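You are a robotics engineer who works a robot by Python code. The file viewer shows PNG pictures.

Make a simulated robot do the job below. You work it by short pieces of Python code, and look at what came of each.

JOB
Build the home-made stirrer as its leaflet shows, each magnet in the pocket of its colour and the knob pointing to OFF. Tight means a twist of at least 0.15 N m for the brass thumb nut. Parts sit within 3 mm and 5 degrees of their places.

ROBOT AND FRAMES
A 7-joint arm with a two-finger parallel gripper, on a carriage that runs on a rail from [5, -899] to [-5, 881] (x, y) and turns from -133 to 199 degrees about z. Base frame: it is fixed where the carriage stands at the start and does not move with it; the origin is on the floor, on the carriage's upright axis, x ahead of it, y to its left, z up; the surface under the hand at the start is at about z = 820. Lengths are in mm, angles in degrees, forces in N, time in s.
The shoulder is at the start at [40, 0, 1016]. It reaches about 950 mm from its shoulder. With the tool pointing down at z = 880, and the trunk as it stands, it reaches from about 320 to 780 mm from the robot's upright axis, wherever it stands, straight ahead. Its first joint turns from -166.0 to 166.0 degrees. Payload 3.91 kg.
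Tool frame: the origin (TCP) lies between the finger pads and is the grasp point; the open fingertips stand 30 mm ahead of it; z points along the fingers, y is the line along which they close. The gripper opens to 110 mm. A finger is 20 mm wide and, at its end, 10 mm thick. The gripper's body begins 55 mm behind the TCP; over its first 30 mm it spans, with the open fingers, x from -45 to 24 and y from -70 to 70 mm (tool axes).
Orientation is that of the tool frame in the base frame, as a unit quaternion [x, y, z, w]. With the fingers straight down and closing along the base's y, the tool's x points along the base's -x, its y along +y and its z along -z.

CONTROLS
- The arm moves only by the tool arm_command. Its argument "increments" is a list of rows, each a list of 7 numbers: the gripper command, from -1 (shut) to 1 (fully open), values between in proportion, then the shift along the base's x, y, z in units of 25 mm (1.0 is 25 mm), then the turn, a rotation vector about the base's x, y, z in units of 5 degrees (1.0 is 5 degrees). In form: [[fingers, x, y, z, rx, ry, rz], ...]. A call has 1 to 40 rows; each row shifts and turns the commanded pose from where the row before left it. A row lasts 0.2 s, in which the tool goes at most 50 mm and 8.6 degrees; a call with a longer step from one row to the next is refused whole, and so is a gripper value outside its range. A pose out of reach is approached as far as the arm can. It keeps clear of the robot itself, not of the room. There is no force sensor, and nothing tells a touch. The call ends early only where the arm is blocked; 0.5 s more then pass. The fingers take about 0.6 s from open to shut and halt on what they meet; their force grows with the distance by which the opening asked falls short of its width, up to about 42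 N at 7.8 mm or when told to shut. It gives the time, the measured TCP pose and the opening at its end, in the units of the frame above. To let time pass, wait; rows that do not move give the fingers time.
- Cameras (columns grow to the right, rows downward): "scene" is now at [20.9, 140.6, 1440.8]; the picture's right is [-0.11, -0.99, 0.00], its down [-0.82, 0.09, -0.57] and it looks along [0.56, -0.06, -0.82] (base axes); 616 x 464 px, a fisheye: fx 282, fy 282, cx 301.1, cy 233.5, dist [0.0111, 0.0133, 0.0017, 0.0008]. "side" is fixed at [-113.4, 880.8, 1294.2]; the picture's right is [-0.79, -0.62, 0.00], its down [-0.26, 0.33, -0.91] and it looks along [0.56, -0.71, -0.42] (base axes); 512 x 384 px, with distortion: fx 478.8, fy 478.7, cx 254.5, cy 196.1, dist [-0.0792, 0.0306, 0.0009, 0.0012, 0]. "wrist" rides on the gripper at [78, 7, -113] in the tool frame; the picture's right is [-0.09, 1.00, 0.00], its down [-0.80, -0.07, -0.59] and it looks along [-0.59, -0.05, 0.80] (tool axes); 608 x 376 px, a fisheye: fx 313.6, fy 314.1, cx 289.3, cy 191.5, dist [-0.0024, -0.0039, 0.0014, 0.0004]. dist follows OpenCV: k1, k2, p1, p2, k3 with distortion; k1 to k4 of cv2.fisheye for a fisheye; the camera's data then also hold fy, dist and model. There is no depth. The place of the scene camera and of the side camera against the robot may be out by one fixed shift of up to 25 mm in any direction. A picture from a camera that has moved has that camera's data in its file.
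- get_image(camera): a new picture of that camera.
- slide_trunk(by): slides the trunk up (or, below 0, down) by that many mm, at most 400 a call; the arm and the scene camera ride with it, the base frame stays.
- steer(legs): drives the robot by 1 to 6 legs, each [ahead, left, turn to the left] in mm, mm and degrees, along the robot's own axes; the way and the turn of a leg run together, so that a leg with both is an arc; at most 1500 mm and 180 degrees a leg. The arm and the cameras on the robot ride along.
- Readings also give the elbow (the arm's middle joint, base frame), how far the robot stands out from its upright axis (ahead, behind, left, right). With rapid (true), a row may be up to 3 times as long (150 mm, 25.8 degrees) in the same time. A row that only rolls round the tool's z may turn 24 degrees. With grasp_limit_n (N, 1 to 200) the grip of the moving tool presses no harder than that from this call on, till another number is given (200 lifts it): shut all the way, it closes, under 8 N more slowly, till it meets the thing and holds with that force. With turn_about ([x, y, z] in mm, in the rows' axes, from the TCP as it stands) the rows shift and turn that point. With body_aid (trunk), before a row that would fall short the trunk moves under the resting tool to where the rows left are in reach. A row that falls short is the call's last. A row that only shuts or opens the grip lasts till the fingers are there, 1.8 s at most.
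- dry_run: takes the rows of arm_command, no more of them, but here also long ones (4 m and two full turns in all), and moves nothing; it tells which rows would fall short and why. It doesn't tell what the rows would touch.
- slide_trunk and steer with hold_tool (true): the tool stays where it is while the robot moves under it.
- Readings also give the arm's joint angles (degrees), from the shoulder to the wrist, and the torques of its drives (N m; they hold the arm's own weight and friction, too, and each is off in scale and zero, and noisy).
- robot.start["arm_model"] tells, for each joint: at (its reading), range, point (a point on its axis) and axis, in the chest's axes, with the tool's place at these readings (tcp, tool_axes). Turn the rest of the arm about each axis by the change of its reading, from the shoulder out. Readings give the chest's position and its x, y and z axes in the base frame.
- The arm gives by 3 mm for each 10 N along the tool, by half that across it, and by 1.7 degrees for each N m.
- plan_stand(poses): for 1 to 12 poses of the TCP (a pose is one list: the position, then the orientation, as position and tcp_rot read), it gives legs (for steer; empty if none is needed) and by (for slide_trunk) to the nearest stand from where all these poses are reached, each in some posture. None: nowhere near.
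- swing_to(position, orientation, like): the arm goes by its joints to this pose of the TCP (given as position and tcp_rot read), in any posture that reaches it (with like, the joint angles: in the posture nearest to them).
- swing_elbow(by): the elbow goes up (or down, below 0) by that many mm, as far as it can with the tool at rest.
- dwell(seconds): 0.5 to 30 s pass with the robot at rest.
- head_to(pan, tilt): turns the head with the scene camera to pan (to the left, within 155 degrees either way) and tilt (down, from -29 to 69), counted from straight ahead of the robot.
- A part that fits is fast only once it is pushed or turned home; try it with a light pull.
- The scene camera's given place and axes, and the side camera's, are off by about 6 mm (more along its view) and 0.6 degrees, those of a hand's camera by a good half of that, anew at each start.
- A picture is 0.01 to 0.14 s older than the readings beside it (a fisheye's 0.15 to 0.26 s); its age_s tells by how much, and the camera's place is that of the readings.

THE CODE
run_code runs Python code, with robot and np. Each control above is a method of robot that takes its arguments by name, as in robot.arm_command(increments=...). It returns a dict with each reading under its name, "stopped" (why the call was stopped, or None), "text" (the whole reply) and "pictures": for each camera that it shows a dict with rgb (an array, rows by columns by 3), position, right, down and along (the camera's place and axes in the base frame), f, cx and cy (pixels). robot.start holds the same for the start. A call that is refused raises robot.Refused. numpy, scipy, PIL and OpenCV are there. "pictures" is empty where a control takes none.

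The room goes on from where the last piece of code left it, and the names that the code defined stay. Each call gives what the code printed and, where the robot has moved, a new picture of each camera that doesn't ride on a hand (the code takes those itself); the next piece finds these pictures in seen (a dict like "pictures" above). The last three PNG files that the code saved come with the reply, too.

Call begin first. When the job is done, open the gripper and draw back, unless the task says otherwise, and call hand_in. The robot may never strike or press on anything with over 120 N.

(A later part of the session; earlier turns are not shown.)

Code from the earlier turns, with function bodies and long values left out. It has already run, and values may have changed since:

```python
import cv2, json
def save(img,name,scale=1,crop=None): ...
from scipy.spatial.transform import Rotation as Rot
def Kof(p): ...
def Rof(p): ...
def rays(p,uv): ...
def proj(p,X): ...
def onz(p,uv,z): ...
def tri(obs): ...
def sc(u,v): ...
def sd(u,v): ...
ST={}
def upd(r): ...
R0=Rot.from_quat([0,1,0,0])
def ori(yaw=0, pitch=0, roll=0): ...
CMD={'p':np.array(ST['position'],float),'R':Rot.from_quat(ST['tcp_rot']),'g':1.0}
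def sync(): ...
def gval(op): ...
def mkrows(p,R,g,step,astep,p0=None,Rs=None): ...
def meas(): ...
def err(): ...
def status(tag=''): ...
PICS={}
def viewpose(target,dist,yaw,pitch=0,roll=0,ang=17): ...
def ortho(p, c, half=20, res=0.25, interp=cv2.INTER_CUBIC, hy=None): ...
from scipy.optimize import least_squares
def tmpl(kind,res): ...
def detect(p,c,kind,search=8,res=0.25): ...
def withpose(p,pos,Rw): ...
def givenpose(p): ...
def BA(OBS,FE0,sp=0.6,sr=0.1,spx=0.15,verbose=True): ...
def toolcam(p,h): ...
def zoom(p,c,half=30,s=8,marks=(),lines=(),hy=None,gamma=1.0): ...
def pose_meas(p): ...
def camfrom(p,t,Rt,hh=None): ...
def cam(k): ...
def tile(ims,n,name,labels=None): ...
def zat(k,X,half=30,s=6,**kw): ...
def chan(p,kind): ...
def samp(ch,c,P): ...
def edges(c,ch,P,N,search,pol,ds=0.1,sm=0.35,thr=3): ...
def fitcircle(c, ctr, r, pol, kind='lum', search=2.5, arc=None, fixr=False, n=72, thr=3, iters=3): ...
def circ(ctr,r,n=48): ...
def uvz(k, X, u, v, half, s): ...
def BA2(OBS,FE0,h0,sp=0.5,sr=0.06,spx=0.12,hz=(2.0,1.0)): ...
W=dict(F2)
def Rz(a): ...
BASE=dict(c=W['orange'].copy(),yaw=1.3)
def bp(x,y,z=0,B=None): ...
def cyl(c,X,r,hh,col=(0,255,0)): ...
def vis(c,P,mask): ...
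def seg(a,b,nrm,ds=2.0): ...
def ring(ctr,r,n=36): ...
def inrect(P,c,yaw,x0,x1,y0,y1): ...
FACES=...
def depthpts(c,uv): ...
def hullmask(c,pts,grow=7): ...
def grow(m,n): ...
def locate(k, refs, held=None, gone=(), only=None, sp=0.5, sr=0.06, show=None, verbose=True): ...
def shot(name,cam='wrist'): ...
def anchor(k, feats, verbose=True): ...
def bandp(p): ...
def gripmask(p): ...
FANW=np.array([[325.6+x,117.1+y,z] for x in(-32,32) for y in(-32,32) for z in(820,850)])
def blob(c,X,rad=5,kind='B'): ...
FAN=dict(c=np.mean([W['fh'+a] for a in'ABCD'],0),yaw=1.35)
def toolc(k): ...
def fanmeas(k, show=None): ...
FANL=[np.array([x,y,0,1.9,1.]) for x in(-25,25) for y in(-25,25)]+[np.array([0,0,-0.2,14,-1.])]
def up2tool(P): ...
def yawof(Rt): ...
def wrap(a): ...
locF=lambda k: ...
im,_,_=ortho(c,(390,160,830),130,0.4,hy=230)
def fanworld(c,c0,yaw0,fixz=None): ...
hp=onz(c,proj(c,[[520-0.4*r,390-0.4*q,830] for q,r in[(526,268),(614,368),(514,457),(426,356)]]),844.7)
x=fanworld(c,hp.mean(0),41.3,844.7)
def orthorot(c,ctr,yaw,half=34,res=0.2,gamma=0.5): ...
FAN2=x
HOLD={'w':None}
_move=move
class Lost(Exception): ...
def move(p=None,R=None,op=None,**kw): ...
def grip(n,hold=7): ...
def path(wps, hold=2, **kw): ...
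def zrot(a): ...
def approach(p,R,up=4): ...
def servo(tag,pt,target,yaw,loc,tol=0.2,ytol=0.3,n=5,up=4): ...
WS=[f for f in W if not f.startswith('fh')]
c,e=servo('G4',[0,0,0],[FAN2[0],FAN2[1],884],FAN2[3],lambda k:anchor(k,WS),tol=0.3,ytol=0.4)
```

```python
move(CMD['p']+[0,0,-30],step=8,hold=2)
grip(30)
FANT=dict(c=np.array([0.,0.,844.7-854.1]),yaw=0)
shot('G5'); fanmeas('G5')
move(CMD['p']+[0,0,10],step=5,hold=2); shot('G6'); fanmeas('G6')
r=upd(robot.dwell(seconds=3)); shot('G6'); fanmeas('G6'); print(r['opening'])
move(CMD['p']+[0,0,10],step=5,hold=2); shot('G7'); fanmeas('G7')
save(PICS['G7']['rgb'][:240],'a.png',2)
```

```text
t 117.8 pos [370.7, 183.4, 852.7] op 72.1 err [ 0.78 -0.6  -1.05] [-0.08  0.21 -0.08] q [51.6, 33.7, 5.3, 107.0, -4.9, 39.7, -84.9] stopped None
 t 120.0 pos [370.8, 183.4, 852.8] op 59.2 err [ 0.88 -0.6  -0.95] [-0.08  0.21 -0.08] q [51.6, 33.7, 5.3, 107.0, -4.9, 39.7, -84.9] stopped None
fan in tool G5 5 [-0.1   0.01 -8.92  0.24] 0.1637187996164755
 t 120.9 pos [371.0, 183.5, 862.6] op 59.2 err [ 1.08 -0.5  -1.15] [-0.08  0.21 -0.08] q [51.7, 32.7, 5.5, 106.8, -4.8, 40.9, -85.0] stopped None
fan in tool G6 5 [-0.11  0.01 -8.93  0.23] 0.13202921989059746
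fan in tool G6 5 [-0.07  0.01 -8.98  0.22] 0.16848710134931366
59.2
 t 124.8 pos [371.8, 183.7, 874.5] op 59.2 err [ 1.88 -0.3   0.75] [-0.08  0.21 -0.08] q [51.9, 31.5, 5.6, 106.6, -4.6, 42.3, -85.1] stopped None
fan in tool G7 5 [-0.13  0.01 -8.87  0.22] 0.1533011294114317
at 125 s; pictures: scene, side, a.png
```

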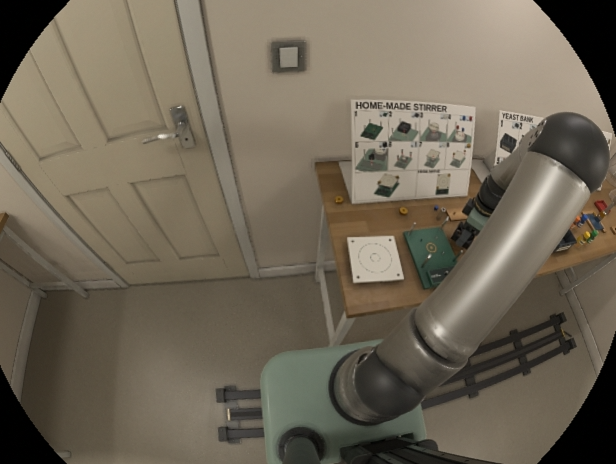

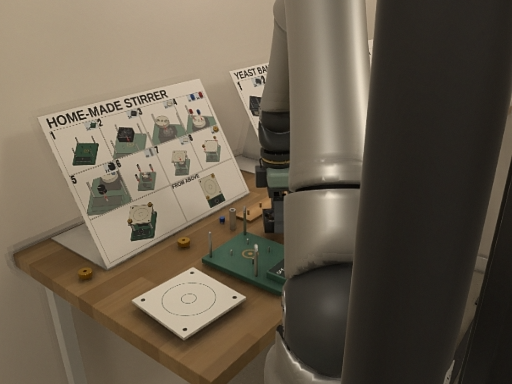

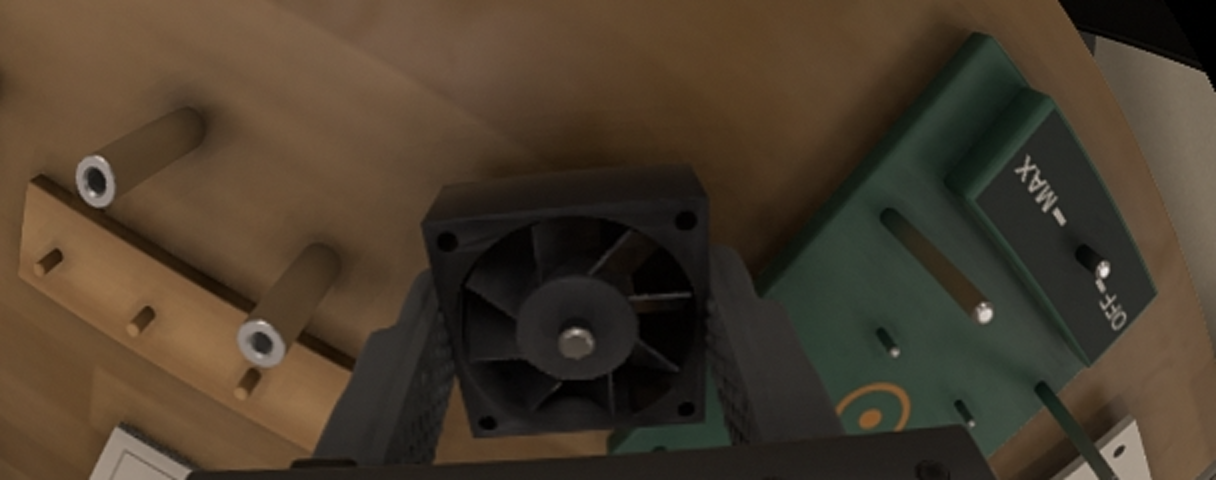

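```python
move([366,183,890],step=8,quiet=True)
move([353.5,183,890],ori(1.3),step=5,astep=4,hold=1)
shot('G8'); fanmeas('G8')
move([353.2,295,890],step=10,hold=1)
shot('G9'); x=fanmeas('G9')
fb=x[:3]+[0,0,-24.7]
FANH=up2tool([[a,b,z] for a in(-31,31) for b in(-31,31) for z in(-34,-3)])
locF=lambda k:locate(k,'R0',held=FANH,gone=[FANW],show='a.png')
move(CMD['p']+[0,0,-7],step=5,quiet=True)
c,e=servo('S',fb,BASE['c']+[0,0,15],1.53-x[3],locF)
fanmeas('S'); save(c['rgb'][:240],'b.png',2)
```

```text
t 128.2 pos [354.3, 183.3, 890.4] op 59.2 err [0.8 0.3 0.4] [ 0.11  0.12 -0.15] q [46.0, 28.7, -3.7, 108.1, 2.6, 43.4, -52.7] stopped None
fan in tool G8 5 [-0.13 -0.   -8.9   0.21] 0.15244354223646894
 t 131.0 pos [354.2, 295.0, 888.5] op 59.2 err [ 1.   0.  -1.5] [ 0.11  0.12 -0.04] q [36.4, 20.1, -2.7, 123.3, 1.6, 36.8, -41.9] stopped None
fan in tool G9 5 [-0.16  0.03 -8.85  0.22] 0.16410761083454872
locate S n 14925 corr 0.921 d [ 0.91 -0.12  0.46 -0.04  0.07 -0.05] tcp [355.12 293.7  882.89] -cmd [ 1.92 -1.3  -0.11]
  servo 0 err [ 0.11  0.65 -0.46] yaw err 0.11 tilt [-0.13  0.1 ]
locate S n 14916 corr 0.909 d [ 0.41 -0.7   0.5  -0.02  0.03  0.01] tcp [355.11 295.12 882.48] -cmd [ 1.81 -0.53 -0.06]
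  servo 1 err [ 0.12 -0.77 -0.05] yaw err -0.03 tilt [-0.15  0.11]
locate S n 14917 corr 0.908 d [ 0.79 -0.24  0.29 -0.01  0.01  0.03] tcp [355.02 294.18 882.39] -cmd [ 1.59 -0.7  -0.1 ]
  servo 2 err [0.23 0.16 0.04] yaw err -0.05 tilt [-0.18  0.12]
locate S n 14903 corr 0.925 d [ 0.76 -0.21  1.14 -0.05 -0.01  0.03] tcp [355.18 294.04 882.82] -cmd [ 1.52 -0.99  0.3 ]
  servo 3 err [ 0.07  0.29 -0.39] yaw err -0.07 tilt [-0.17  0.13]
locate S n 14890 corr 0.895 d [ 0.89 -0.33 -0.06 -0.04 -0.    0.06] tcp [354.63 293.99 882.01] -cmd [ 0.9  -1.34 -0.13]
  servo 4 err [0.65 0.33 0.42] yaw err 0.08 tilt [-0.23  0.16]
fan in tool S 5 [-0.12  0.01 -8.93  0.2 ] 0.1894405328851576
at 140 s; pictures: scene, side, a.png, b.png
```

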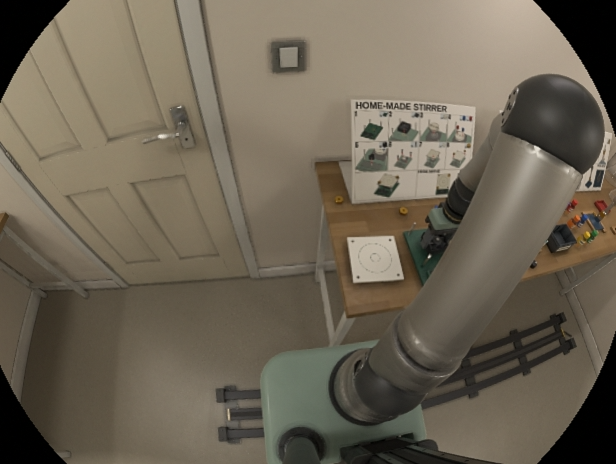

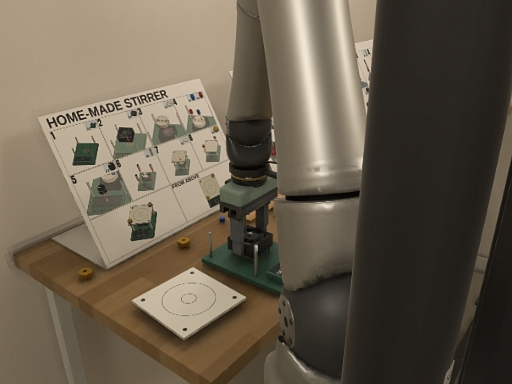

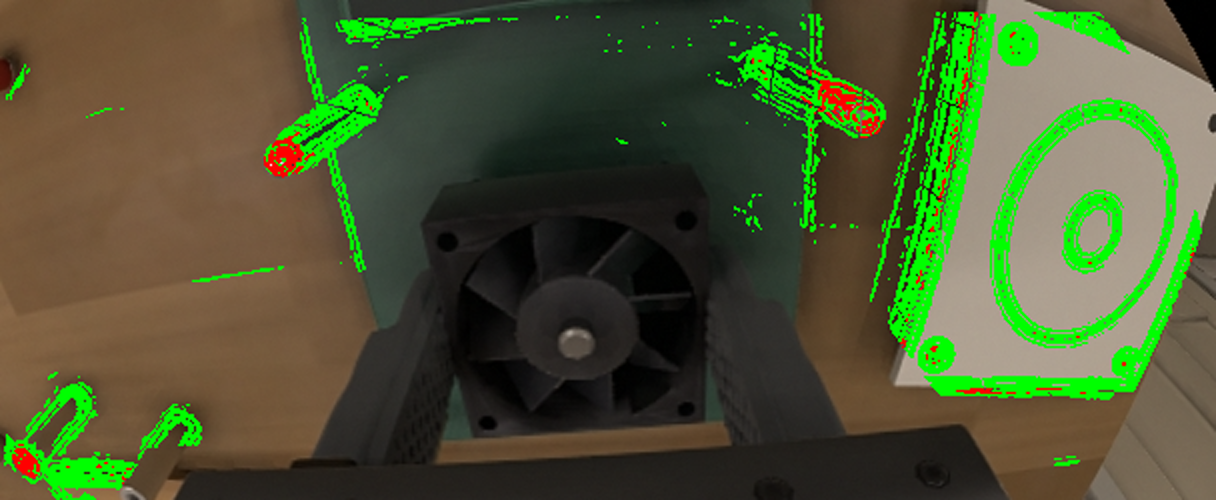

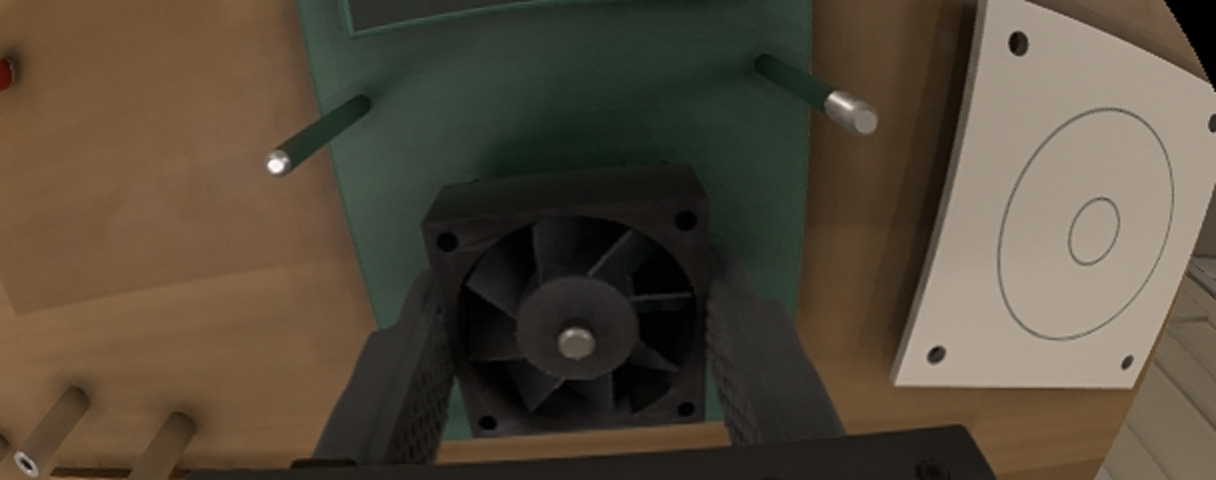

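```python
def servo(tag,pt,target,yaw,loc,tol=0.3,ytol=0.35,n=7,up=4,first=True):
    if first: approach(CMD['p'],CMD['R'],up)
    for i in range(n):
        shot(tag); c=loc(tag)
        tg=target(c) if callable(target) else np.array(target)
        P=c['t']+c['Rt'].apply(up2tool(pt)); e=tg-P; ey=0 if yaw is None else wrap(yaw-yawof(c['Rt']))
        print('  servo',i,'err',e,'yaw err %.2f'%ey,'tilt',np.degrees(c['Rt'].apply([0,0,1])[:2]))
        if (np.hypot(*e[:2])<tol and abs(ey)<ytol and abs(e[2])<1) or i==n-1: return c,e
        g=np.where(np.abs(e)>1.0,0.85,0.5)
        approach(CMD['p']+e*g,zrot(ey*(0.85 if abs(ey)>0.6 else 0.6))*CMD['R'],up)
def descend(tag,pt,target,loc,steps,maxlag=1.3):
    c=cam(tag); off=c['t'][2]-CMD['p'][2]
    for d in steps:
        move(CMD['p']+[0,0,-d],step=1.5,hold=2,quiet=True)
        shot(tag); c=loc(tag); P=c['t']+c['Rt'].apply(up2tool(pt)); lag=c['t'][2]-CMD['p'][2]-off
        print('  down: part - seat',P-np.array(target),'lag %.2f'%lag,'yaw %.2f'%yawof(c['Rt']),'tq',ST['joint torques'][1:4:2])
        if lag>maxlag: print('  blocked'); break
    return c
locF=lambda k:locate(k,['R0','T5'],held=FANH,gone=[FANW],verbose=False)
c,e=servo('S',fb,BASE['c']+[0,0,14.5],1.53-0.2,locF,first=False)
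c=descend('S',fb,BASE['c'],locF,[2,2,2,3,3,2])
fanmeas('S'); save(c['rgb'][:240],'b.png',2)
```

```text
servo 0 err [ 0.62  0.24 -0.1 ] yaw err 0.09 tilt [-0.18  0.14]
  servo 1 err [-0.57 -0.63  0.37] yaw err 0.07 tilt [-0.15  0.15]
  servo 2 err [-0.61  0.1   0.08] yaw err 0.07 tilt [-0.15  0.16]
  servo 3 err [-0.54 -0.14  0.29] yaw err 0.06 tilt [-0.18  0.18]
  servo 4 err [0.57 0.43 0.57] yaw err -0.09 tilt [-0.19  0.16]
  servo 5 err [-0.26 -0.18 -0.2 ] yaw err 0.07 tilt [-0.18  0.18]
  servo 6 err [0.47 0.36 0.45] yaw err -0.09 tilt [-0.22  0.19]
  down: part - seat [-0.52 -0.26 13.03] lag 0.98 yaw 1.42 tq [-15.09, -5.6]
  down: part - seat [-0.58 -0.26 11.01] lag 0.96 yaw 1.42 tq [-15.49, -5.71]
  down: part - seat [ 0.4  -0.34  8.94] lag 0.89 yaw 1.42 tq [-15.45, -5.39]
  down: part - seat [-0.39  0.72  6.26] lag 1.21 yaw 1.44 tq [-15.37, -5.65]
  down: part - seat [-0.04  0.17  2.87] lag 0.82 yaw 1.43 tq [-14.94, -5.76]
  down: part - seat [-0.12  0.19  1.27] lag 1.21 yaw 1.43 tq [-15.02, -5.22]
fan in tool S 5 [-0.12  0.01 -8.92  0.18] 0.18941992105138183
at 156 s; pictures: scene, side, b.png
```

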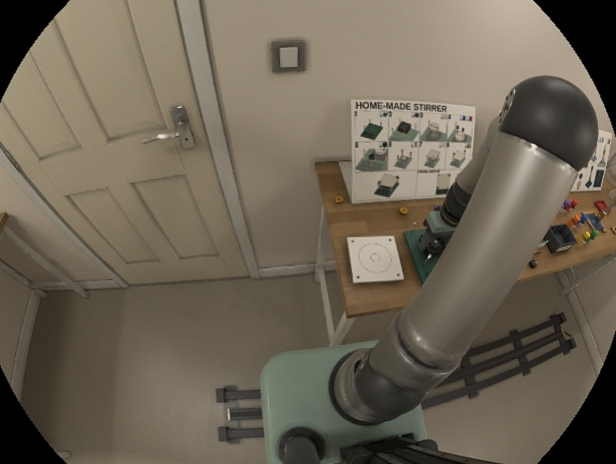

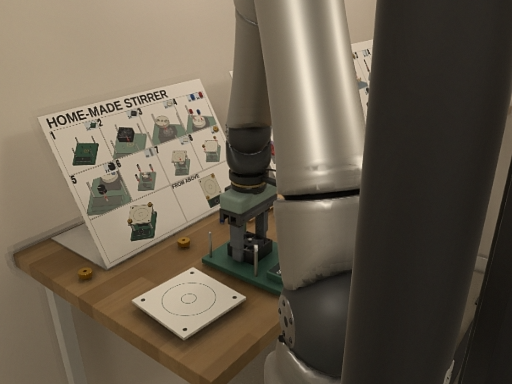

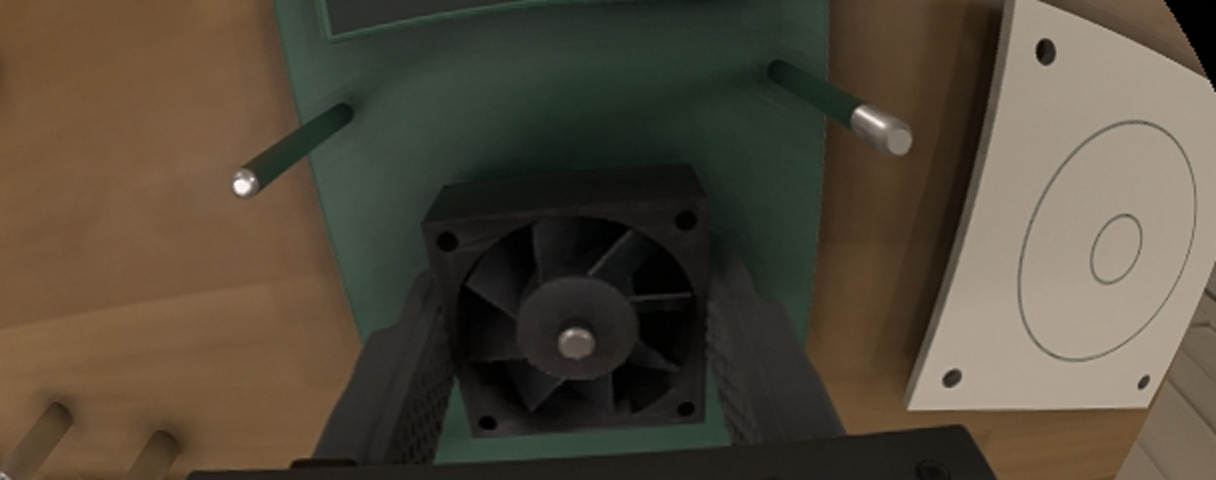

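```python
c=descend('S',fb,BASE['c'],locF,[1.5,1.5,1.5],maxlag=3.5)
fanmeas('S')
```

```text
down: part - seat [-0.13  0.15  0.16] lag 0.39 yaw 1.42 tq [-14.4, -5.04]
  down: part - seat [-0.09 -0.21  0.13] lag 1.86 yaw 1.45 tq [-13.1, -4.15]
  down: part - seat [-0.09 -0.36  0.13] lag 3.36 yaw 1.43 tq [-10.87, -3.35]
fan in tool S 5 [-0.11 -0.   -8.93  0.17] 0.19569951832406218
at 158 s; pictures: scene, side
```

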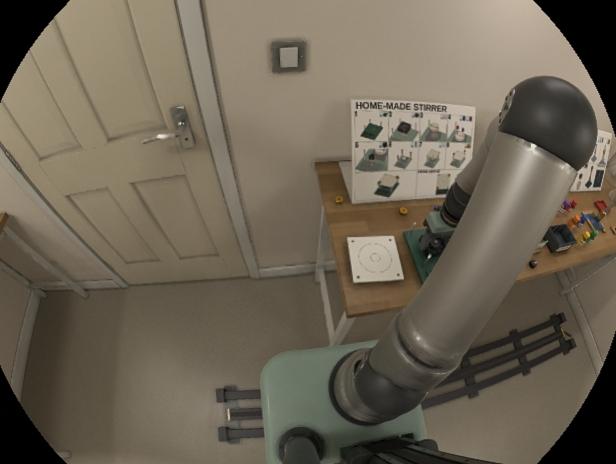

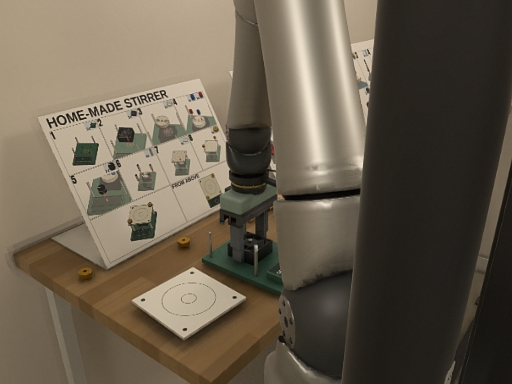

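```python
move(CMD['p']+[0,0,3],step=2,hold=1,quiet=True)
move(op=78,hold=4,quiet=True)
move(CMD['p']+[0,0,40],step=10,hold=2)
WS=[f for f in W if not f.startswith('fh')]
shot('V2'); c=anchor('V2',WS); x=fanworld(c,BASE['c']+[0,0,24.8],1.5); print(x[:3]-BASE['c'])
move([354,295,945],quiet=True)
move([354,295,945],ori(91.5),op=70,astep=8,quiet=True)
move([354,295,900],step=12,hold=3)
shot('R1'); c=anchor('R1',WS); x=fanworld(c,BASE['c']+[0,0,24.8],1.5); print(x[:3]-BASE['c'])
save(np.vstack([PICS['V2']['rgb'][:240],PICS['R1']['rgb'][:240]]),'a.png',2)
```

```text
t 161.5 pos [354.5, 293.0, 905.5] op 78.1 err [ 1.16 -2.24 -1.64] [-0.    0.23 -0.04] q [36.3, 18.2, -2.9, 122.5, 1.4, 39.5, -41.9] stopped None
anchor V2 ['h1', 'h2', 'h4', 'pc', 'red', 'sp3'] res [0.07 0.07 0.02 0.03 0.16 0.14] d [ 0.45  1.07 -0.67  0.03 -0.04 -0.05] tcp [354.72 294.1  905.99] -cmd [ 1.38 -1.14 -1.15]
fan 5 [355.11 293.93 858.49   1.54] 0.22196131400755803
[ 0.12 -0.5  24.61]
 t 166.7 pos [354.5, 296.0, 901.2] op 70.0 err [0.5 1.  1.2] [-0.08  0.24  0.12] q [49.4, 19.1, 12.5, 122.8, -6.8, 38.8, -124.2] stopped None
anchor R1 ['blue', 'nB', 'sp1'] res [0.17 0.13 0.22] d [ 0.42  0.11 -0.23 -0.03  0.03  0.01] tcp [355.99 294.34 901.32] -cmd [ 1.99 -0.66  1.32]
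fan 5 [354.83 293.71 858.93   1.55] 0.14044531445219377
[-0.15 -0.72 25.06]
at 167 s; pictures: scene, side, a.png
```

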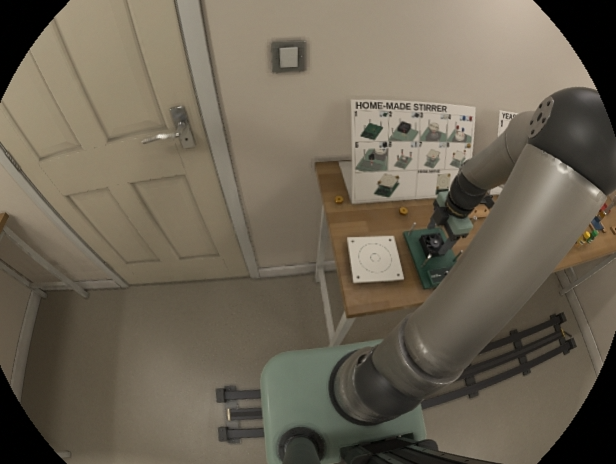

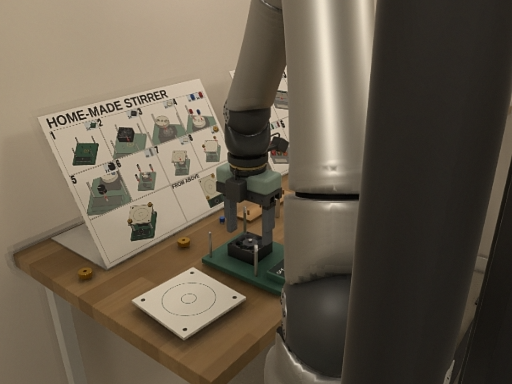

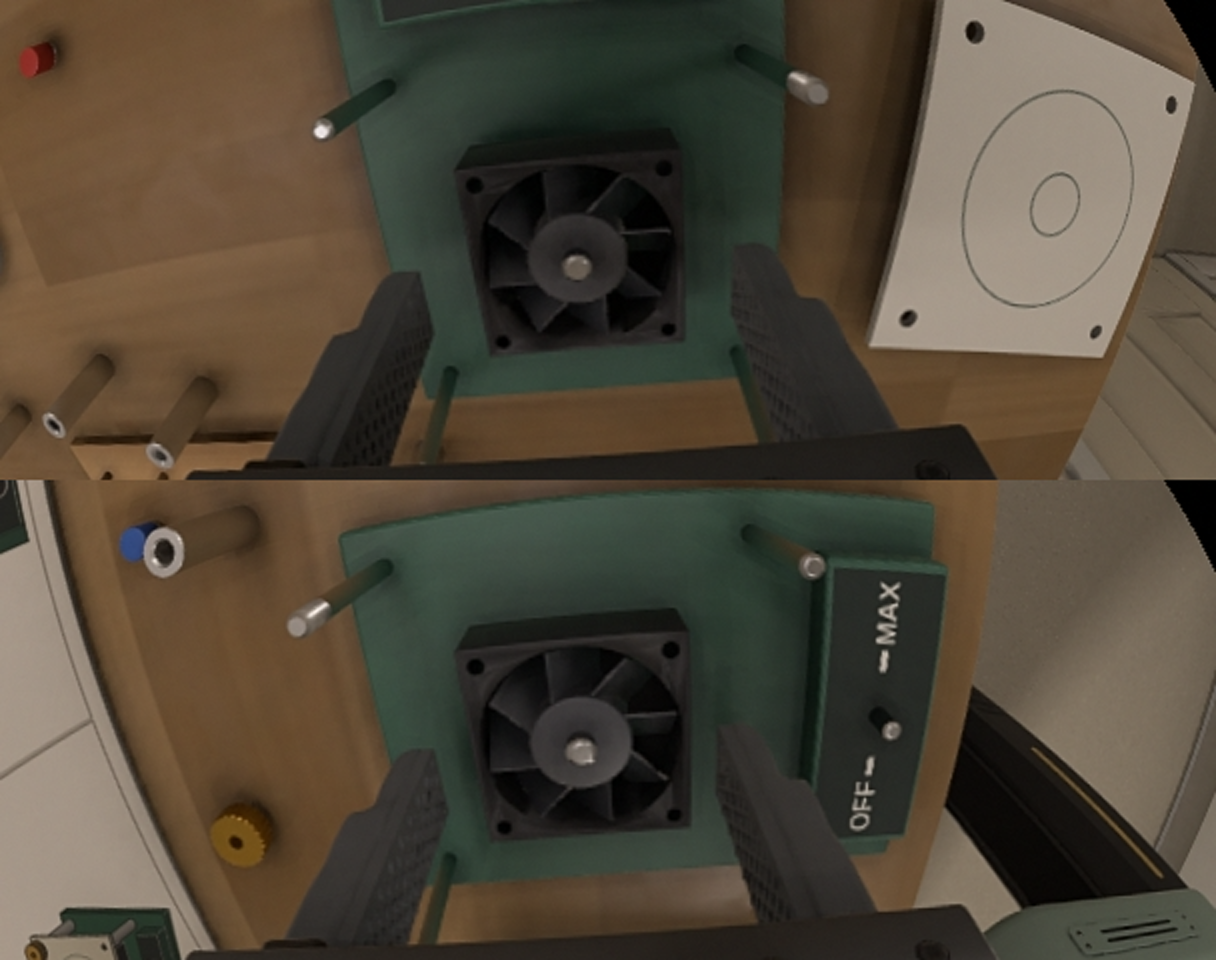

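```python
FANP=x.copy()
FACES['fan']=lambda:(FANP[:3],FANP[3],-31,31,-31,31)
move([354,295,945],quiet=True)
move([340,120,960],ori(0),op=68,astep=8,quiet=True)
move([321,-1,940],ori(-74),astep=8,quiet=True)
move([320.5,-1.5,885],step=12,hold=3)
shot('G10'); c=anchor('G10',WS)
def discmeas(c,c0,ang0,fixz=None,verbose=True):
    # ang: direction from the centre to the red pocket
    X=[];U=[];info=[]
    for L,r,pol,kind,q in [([0,0,0],26.07,-1,'B',0.45),([0,0,0],4.1,1,'lum',.6),([DP,0,0],9,1,'G',.6),([-DP,0,0],9,1,'R',.6)]:
        d=fitcircle(c,np.array(c0)+Rz(ang0)@np.array(L,float),r,pol,kind,search=1.8)
        if d and d['q']>q: X.append(L);U.append(d['uv']);info.append((round(d['r'],2),round(d['q'],2),np.round(d['c'][:2]-c0[:2],2)))
    X=np.array(X,float);U=np.array(U)
    s=least_squares(lambda x:np.r_[(proj(c,x[:3]+X@Rz(x[3]).T)-U).ravel(),0 if fixz is None else (x[2]-fixz)*10],np.r_[c0,ang0])
    if verbose: print('disc',info,s.x,np.abs(s.fun).max())
    return s.x
DP=16
xd=discmeas(c,W['disc'],-74,830.1)
save(c['rgb'][:240],'a.png',2)
print(tri([(cam('D6'),(355,150)),(cam('G10'),(0,0))]) if False else '')
```

```text
t 174.3 pos [321.8, -1.2, 884.4] op 68.1 err [ 1.3  0.3 -0.6] [-0.11  0.23  0.1 ] q [48.9, 48.3, -22.4, 76.3, 19.1, 59.1, -0.8] stopped None
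anchor G10 ['dhole', 'disc', 'sp3'] res [0.04 0.08 0.05] d [-0.14  0.25 -0.57 -0.    0.01  0.01] tcp [322.47  -0.69 883.98] -cmd [ 1.97  0.81 -1.02]
disc [(np.float64(25.91), np.float64(0.99), array([-0.04,  0.02])), (np.float64(4.09), np.float64(1.0), array([ 0.03, -0.05])), (np.float64(9.0), np.float64(0.93), array([  4.08, -15.44])), (np.float64(8.99), np.float64(1.0), array([-4.1 , 15.32]))] [321.48  -1.91 830.1  -75.11] 0.13435612693238852
at 174 s; pictures: scene, side, a.png
```

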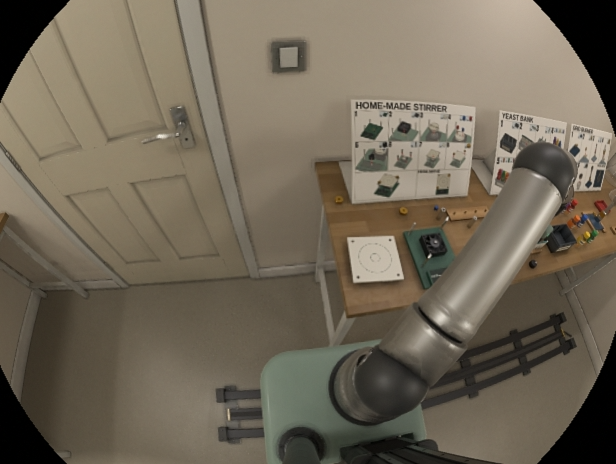

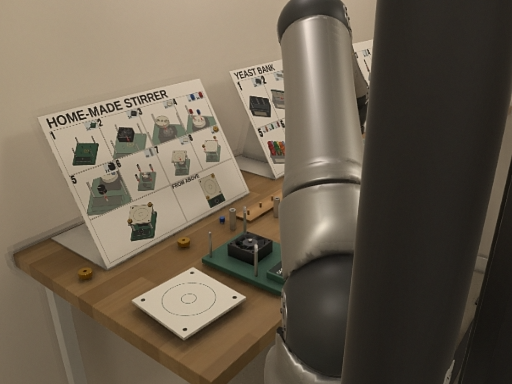

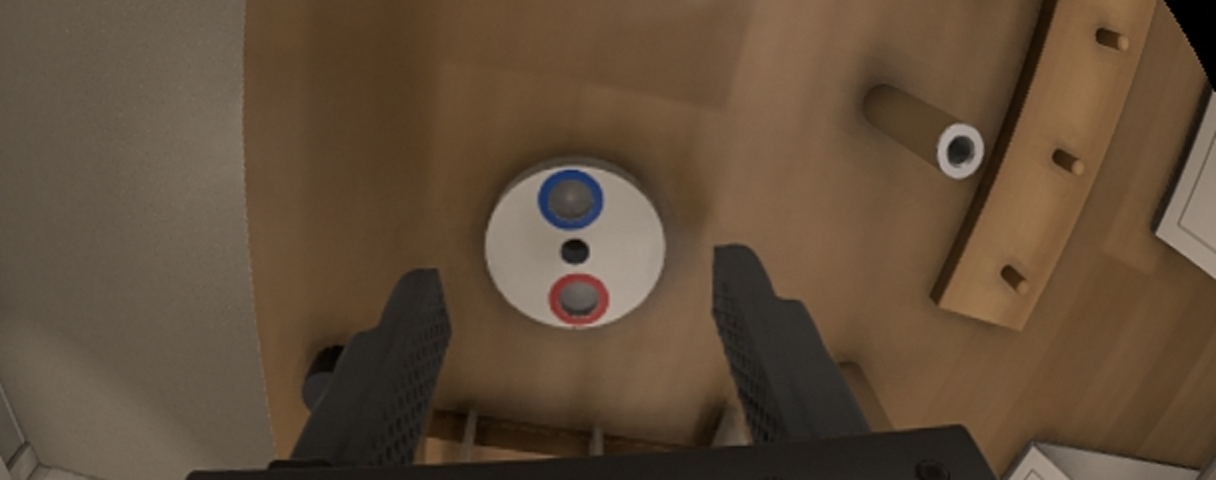

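```python
dv=[tri([(cam('D5'),a),(cam('D4'),b)]) for a,b in[((196,104),(95,102)),((203,154),(108,148))]]; print(dv)
print(tri([(cam('D5'),(196,104)),(cam('D4'),(95,102)),(cam('D6'),(262,199))]))
assert max(d[0][2] for d in dv)<895
DISCW=W['disc']+np.array([[x,y,z] for x in(-28,28) for y in(-28,28) for z in(-10,1)])
move(CMD['p']+[-1,-1.2,-20],ori(-75.2),step=8,quiet=True)
c,e=servo('G11',[0,0,0],[321.5,-1.9,864],-75.1,lambda k:anchor(k,WS,verbose=False),tol=0.5,ytol=0.5)
move(CMD['p']+[0,0,-12.0+e[2]],step=4,hold=2)
shot('G12'); c=anchor('G12',WS)
```

```text
[(array([311.79, -82.95, 812.58]), [array([ 0.4, -5.3]), array([-0.2,  5.1])]), (array([362.76, -87.38, 813.9 ]), [array([ 0.5, -5.9]), array([-0.4,  5.7])])]
(array([299.48, -66.47, 854.95]), [array([ 2.2, -4.1]), array([-15.5,   8.3]), array([  0.6, -13.6])])
  servo 0 err [0.47 1.08 0.19] yaw err 0.04 tilt [-0.25 -0.02]
  servo 1 err [ 0.04 -0.19 -0.54] yaw err 0.03 tilt [-0.2  -0.01]
 t 180.1 pos [321.9, -2.1, 851.6] op 68.1 err [ 2.17 -0.32 -0.96] [-0.02  0.16 -0.03] q [49.4, 51.0, -21.7, 76.9, 20.1, 55.9, -0.3] stopped None
anchor G12 ['dhole', 'disc', 'sp3'] res [0.04 0.08 0.08] d [-0.13  0.05 -0.3  -0.02  0.01  0.03] tcp [322.1   -1.77 851.32] -cmd [ 2.37  0.01 -1.24]
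at 180 s; pictures: scene, side
```

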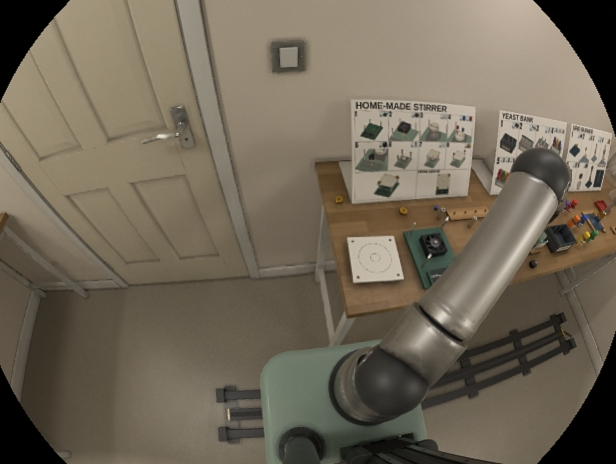

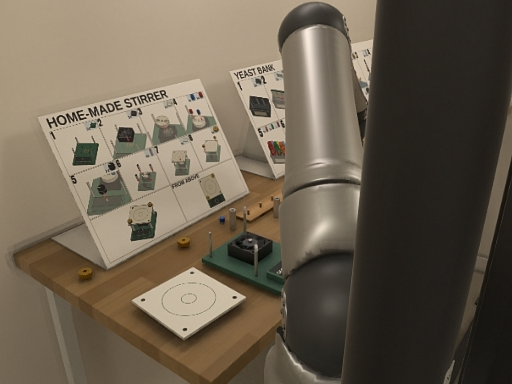

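```python
def upc(k): return camfrom(PICS[k],np.zeros(3),R0)
grip(25)
shot('G13'); xd=discmeas(upc('G13'),np.array([0,0,-21.3]),0)
move(CMD['p']+[0,0,15],step=5,hold=2); shot('G14'); xd=discmeas(upc('G14'),xd[:3],xd[3])
save(PICS['G14']['rgb'][:240],'a.png',2)
```

```text
t 182.5 pos [321.9, -2.1, 851.6] op 51.0 err [ 2.17 -0.32 -0.96] [-0.02  0.16 -0.03] q [49.4, 51.0, -21.7, 76.9, 20.1, 55.9, -0.3] stopped None
disc [(np.float64(25.97), np.float64(0.97), array([ 0.16, -0.08])), (np.float64(4.16), np.float64(1.0), array([ 0.17, -0.09])), (np.float64(9.06), np.float64(1.0), array([16.23, -0.11])), (np.float64(9.04), np.float64(1.0), array([-15.73,  -0.12]))] [  0.33  -0.11 -21.51   0.03] 0.09207214817610065
 t 183.6 pos [321.2, -2.8, 865.8] op 51.0 err [ 1.47 -1.02 -1.76] [-0.02  0.16 -0.03] q [49.2, 49.7, -22.1, 76.7, 19.7, 57.5, -0.1] stopped None
disc [(np.float64(26.01), np.float64(0.9), array([-0.05,  0.03])), (np.float64(4.17), np.float64(1.0), array([-0.04,  0.02])), (np.float64(9.07), np.float64(1.0), array([16.05, -0.01])), (np.float64(9.06), np.float64(1.0), array([-15.97,  -0.01]))] [  0.31  -0.11 -21.49   0.01] 0.08967514044439895
at 184 s; pictures: scene, side, a.png
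```

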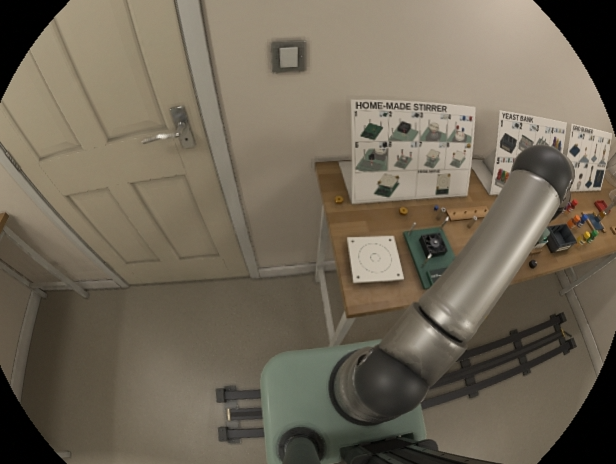

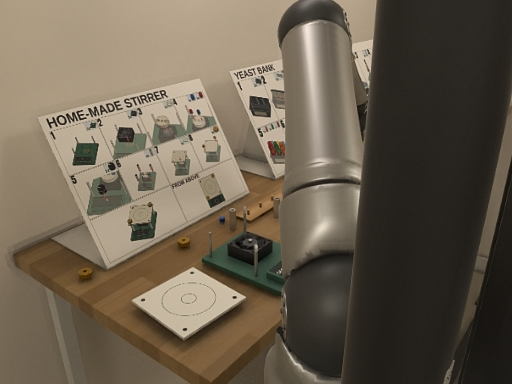

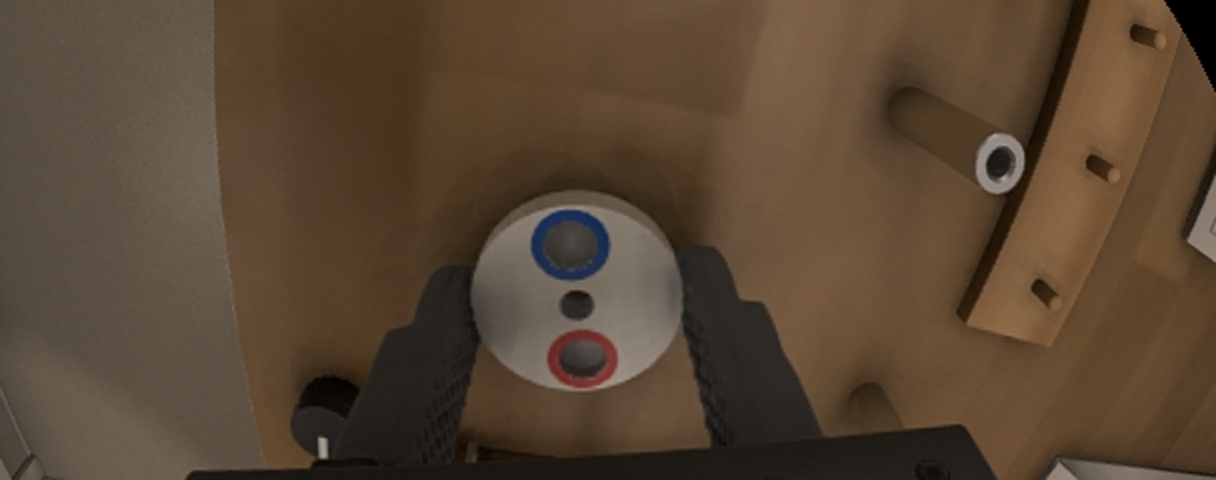

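```python
move([320,10,885],step=8,quiet=True)
move([325,140,885],step=12,quiet=True)
move([325,140,885],ori(91.4),astep=6,hold=1)
move([354.5,170,915],step=10,quiet=True)
move([353.5,294.5,915],step=10,hold=1)
shot('G15'); xd=discmeas(upc('G15'),xd[:3],xd[3])
db=np.array([0.25,-0.1,-31.45])
DISCH=up2tool(np.vstack([circ([0,0,z],27,12) for z in(-32,-21)]))
locD=lambda k:locate(k,['R1'],held=DISCH,verbose=True,show='a.png')
move(CMD['p']+[0,0,-16],step=5,quiet=True)
c,e=servo('S',db,FANP[:3]+[0,0,8.5],91.53,locD,tol=0.35,n=5)
save(c['rgb'][:240],'b.png',2)
```

```text
t 193.1 pos [327.4, 138.0, 883.9] op 51.0 err [ 2.4 -2.  -1.1] [0.16 0.16 0.22] q [67.7, 32.4, 17.1, 104.6, -13.0, 45.1, -136.0] stopped None
 t 197.6 pos [355.2, 293.1, 914.1] op 51.0 err [ 1.7 -1.4 -0.9] [-0.    0.32  0.06] q [57.3, 18.4, 21.1, 122.1, -10.1, 41.3, -121.5] stopped None
disc [(np.float64(25.99), np.float64(0.88), array([-0.05,  0.  ])), (np.float64(4.17), np.float64(1.0), array([-0.04,  0.02])), (np.float64(9.06), np.float64(1.0), array([16.07, -0.01])), (np.float64(9.06), np.float64(1.0), array([-15.97,  -0.02]))] [  0.27  -0.11 -21.42   0.01] 0.08940695589524239
locate S n 16080 corr 0.943 d [ 1.57 -0.5   0.23 -0.02  0.04 -0.01] tcp [355.83 292.97 898.82] -cmd [ 2.33 -1.53 -0.18]
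  servo 0 err [-0.95  0.47  0.07] yaw err 0.00 tilt [-0.26  0.04]
locate S n 15924 corr 0.904 d [-0.38 -0.44  0.76 -0.02  0.1   0.01] tcp [353.77 292.15 898.88] -cmd [ 0.75 -2.58 -0.15]
  servo 1 err [1.12 1.28 0.  ] yaw err -0.08 tilt [-0.28  0.04]
locate S n 16098 corr 0.951 d [ 0.23 -0.01  0.46  0.    0.06 -0.03] tcp [355.17 293.7  899.02] -cmd [ 1.19 -2.12 -0.02]
  servo 2 err [-0.26 -0.27 -0.14] yaw err 0.05 tilt [-0.3   0.05]
locate S n 16001 corr 0.945 d [0.45 0.08 0.11 0.01 0.01 0.04] tcp [355.32 293.45 898.48] -cmd [ 1.48 -2.24 -0.49]
  servo 3 err [-0.42 -0.01  0.41] yaw err 0.00 tilt [-0.3   0.03]
locate S n 16001 corr 0.950 d [0.46 0.1  0.09 0.02 0.02 0.04] tcp [355.36 293.42 898.66] -cmd [ 1.72 -2.27 -0.51]
  servo 4 err [-0.44  0.02  0.22] yaw err -0.02 tilt [-0.32  0.04]
at 207 s; pictures: scene, side, a.png, b.png
```

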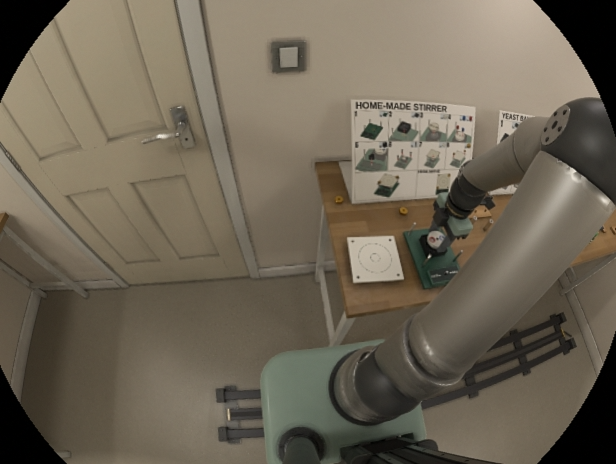

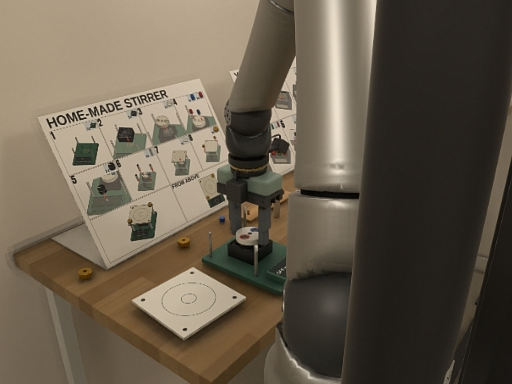

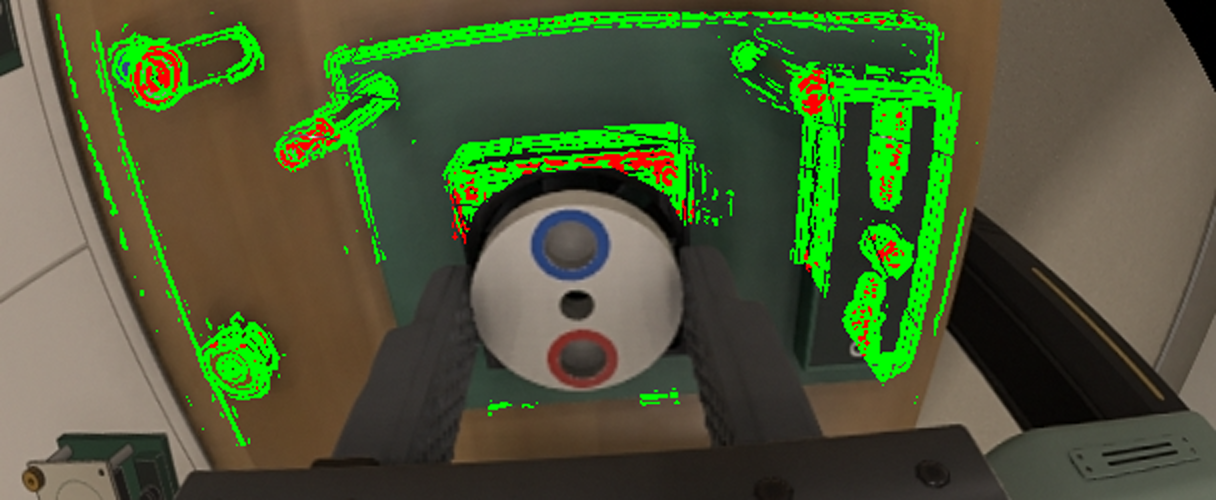

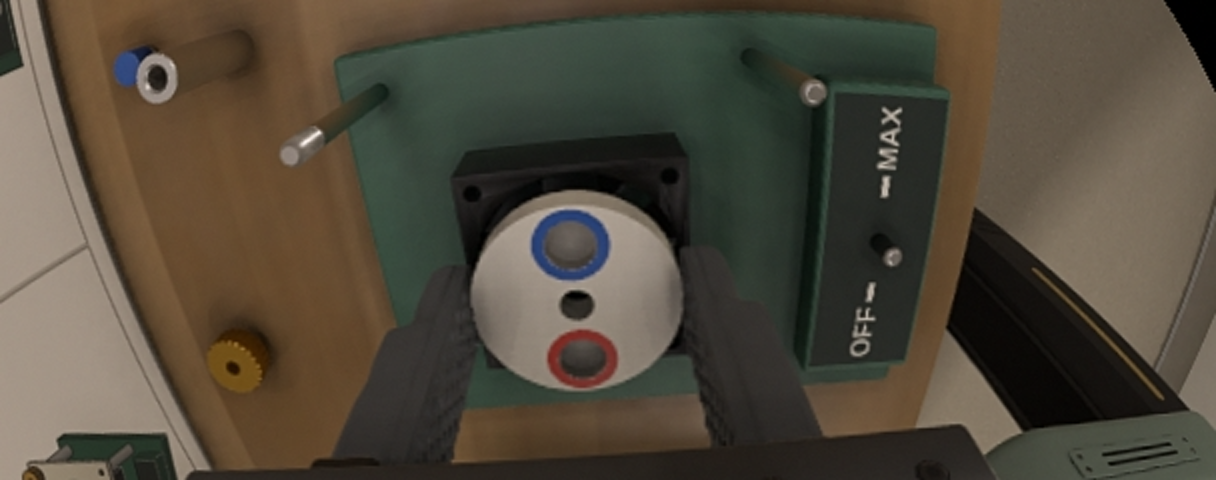

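```python
locD=lambda k:locate(k,['R1'],held=DISCH,verbose=False)
CMD_adj=move(CMD['p']+[-0.2,0,-1],hold=1,quiet=True)
c=descend('S',db,FANP[:3],locD,[1,1.5,1.5,1.5,1.5,1.5,1.5],maxlag=2.5)
discmeas(upc('S'),xd[:3],xd[3]); save(c['rgb'][:240],'b.png',2)
```

```text
down: part - seat [-0.74  0.3   5.97] lag -1.31 yaw 91.60 tq [-14.21, -6.46]
  down: part - seat [-0.21  0.2   4.72] lag -1.06 yaw 91.59 tq [-14.42, -5.63]
  down: part - seat [-0.28  0.25  3.63] lag -0.65 yaw 91.60 tq [-14.26, -5.6]
  down: part - seat [0.68 0.08 1.24] lag -1.54 yaw 91.57 tq [-14.86, -5.57]
  down: part - seat [0.29 0.15 0.41] lag -0.87 yaw 91.56 tq [-14.73, -5.83]
  down: part - seat [0.33 0.1  0.15] lag 0.37 yaw 91.55 tq [-13.82, -5.19]
  down: part - seat [0.32 0.1  0.07] lag 1.79 yaw 91.57 tq [-11.86, -4.2]
disc [(np.float64(26.02), np.float64(0.96), array([-0.03,  0.02])), (np.float64(4.18), np.float64(1.0), array([-0.07,  0.02])), (np.float64(9.06), np.float64(1.0), array([16.06,  0.01])), (np.float64(9.05), np.float64(1.0), array([-15.95,  -0.01]))] [  0.3   -0.1  -21.48   0.04] 0.11962256229466561
at 213 s; pictures: scene, side, b.png
```

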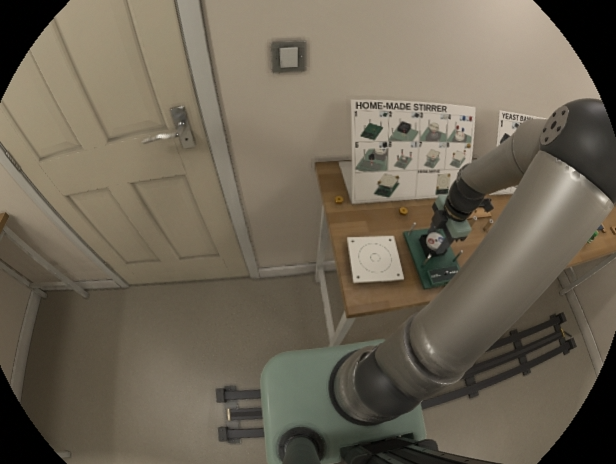

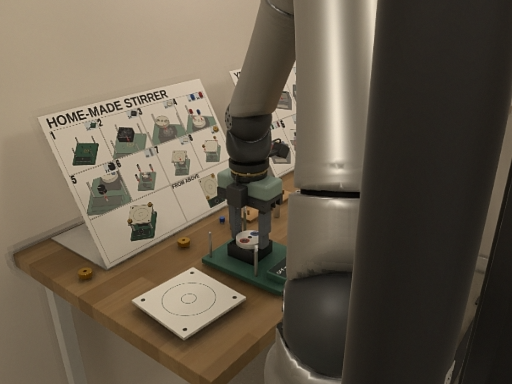

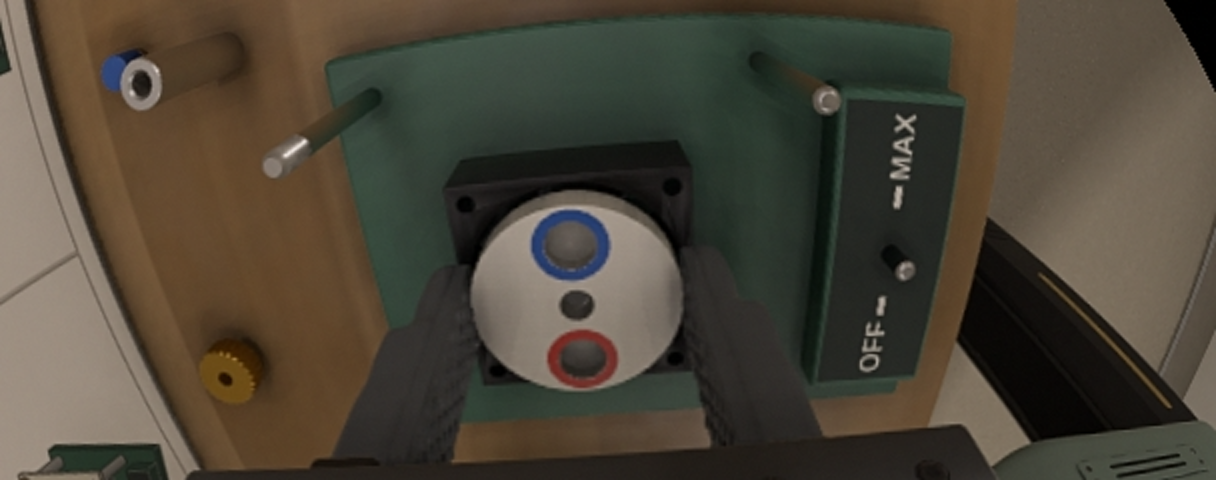

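```python
move(CMD['p']+[0,0,2.5],step=2,hold=1,quiet=True)
move(op=68,hold=4,quiet=True)
move(CMD['p']+[0,0,20],step=8,hold=2)
shot('R2'); c=locate('R2','R1',held=DISCH+np.array([0,0,20]))
xd=discmeas(c,FANP[:3]+[0,0,10],91.5); print(xd[:3]-FANP[:3])
DISCP=xd.copy()
ims=[];lab=[]
for k,x_ in[('R2',DISCP),('G12',np.r_[321.48,-1.91,830.1,-75.1])]:
    for s_ in(1,-1):
        cc=cam(k); X=x_[:3]+Rz(x_[3])@[16*s_,0,0]
        d=fitcircle(cc,X,6.6,0,'B-R' if s_<0 else 'R-G',search=1); print(k,s_,d and d['r'])
        ims.append(zoom(cc,proj(cc,X)[0],24,12,lines=[(proj(cc,circ(X,6.6)),(0,255,0)),(proj(cc,circ(X-[0,0,6],6.6)),(255,255,0))],gamma=.7))
tile(ims,2,'a.png')
tile([zat('L3',W['blue']-[0,0,6],24,10,gamma=.7),zat('D0',W['red']-[0,0,6],24,10,gamma=.7),zat('V2',W['red']-[0,0,6],24,10,gamma=.7),zat('D2',W['blue']-[0,0,6],24,10,gamma=.7)],2,'b.png')
```

```text
t 215.8 pos [355.8, 294.3, 909.4] op 68.2 err [ 2.36 -1.38 -1.27] [-0.08 -0.08  0.23] q [57.1, 18.7, 20.9, 122.5, -10.1, 40.3, -121.4] stopped None
locate R2 n 16223 corr 0.909 d [ 0.31  0.02  0.49  0.03 -0.04 -0.03] tcp [355.2  293.26 910.13] -cmd [ 1.77 -2.42 -0.54]
disc [(np.float64(26.16), np.float64(0.97), array([0.39, 0.3 ])), (np.float64(4.15), np.float64(1.0), array([0.35, 0.27])), (np.float64(9.05), np.float64(1.0), array([-0.05, 16.33])), (np.float64(9.09), np.float64(1.0), array([  0.83, -15.72]))] [355.2  293.85 869.23  91.57] 0.05918997300381079
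[ 0.37  0.15 10.3 ]
R2 1 6.204506974286201
R2 -1 6.2467536239113715
G12 1 6.20384984422165
G12 -1 6.233628646658824
at 216 s; pictures: scene, side, a.png, b.png
```

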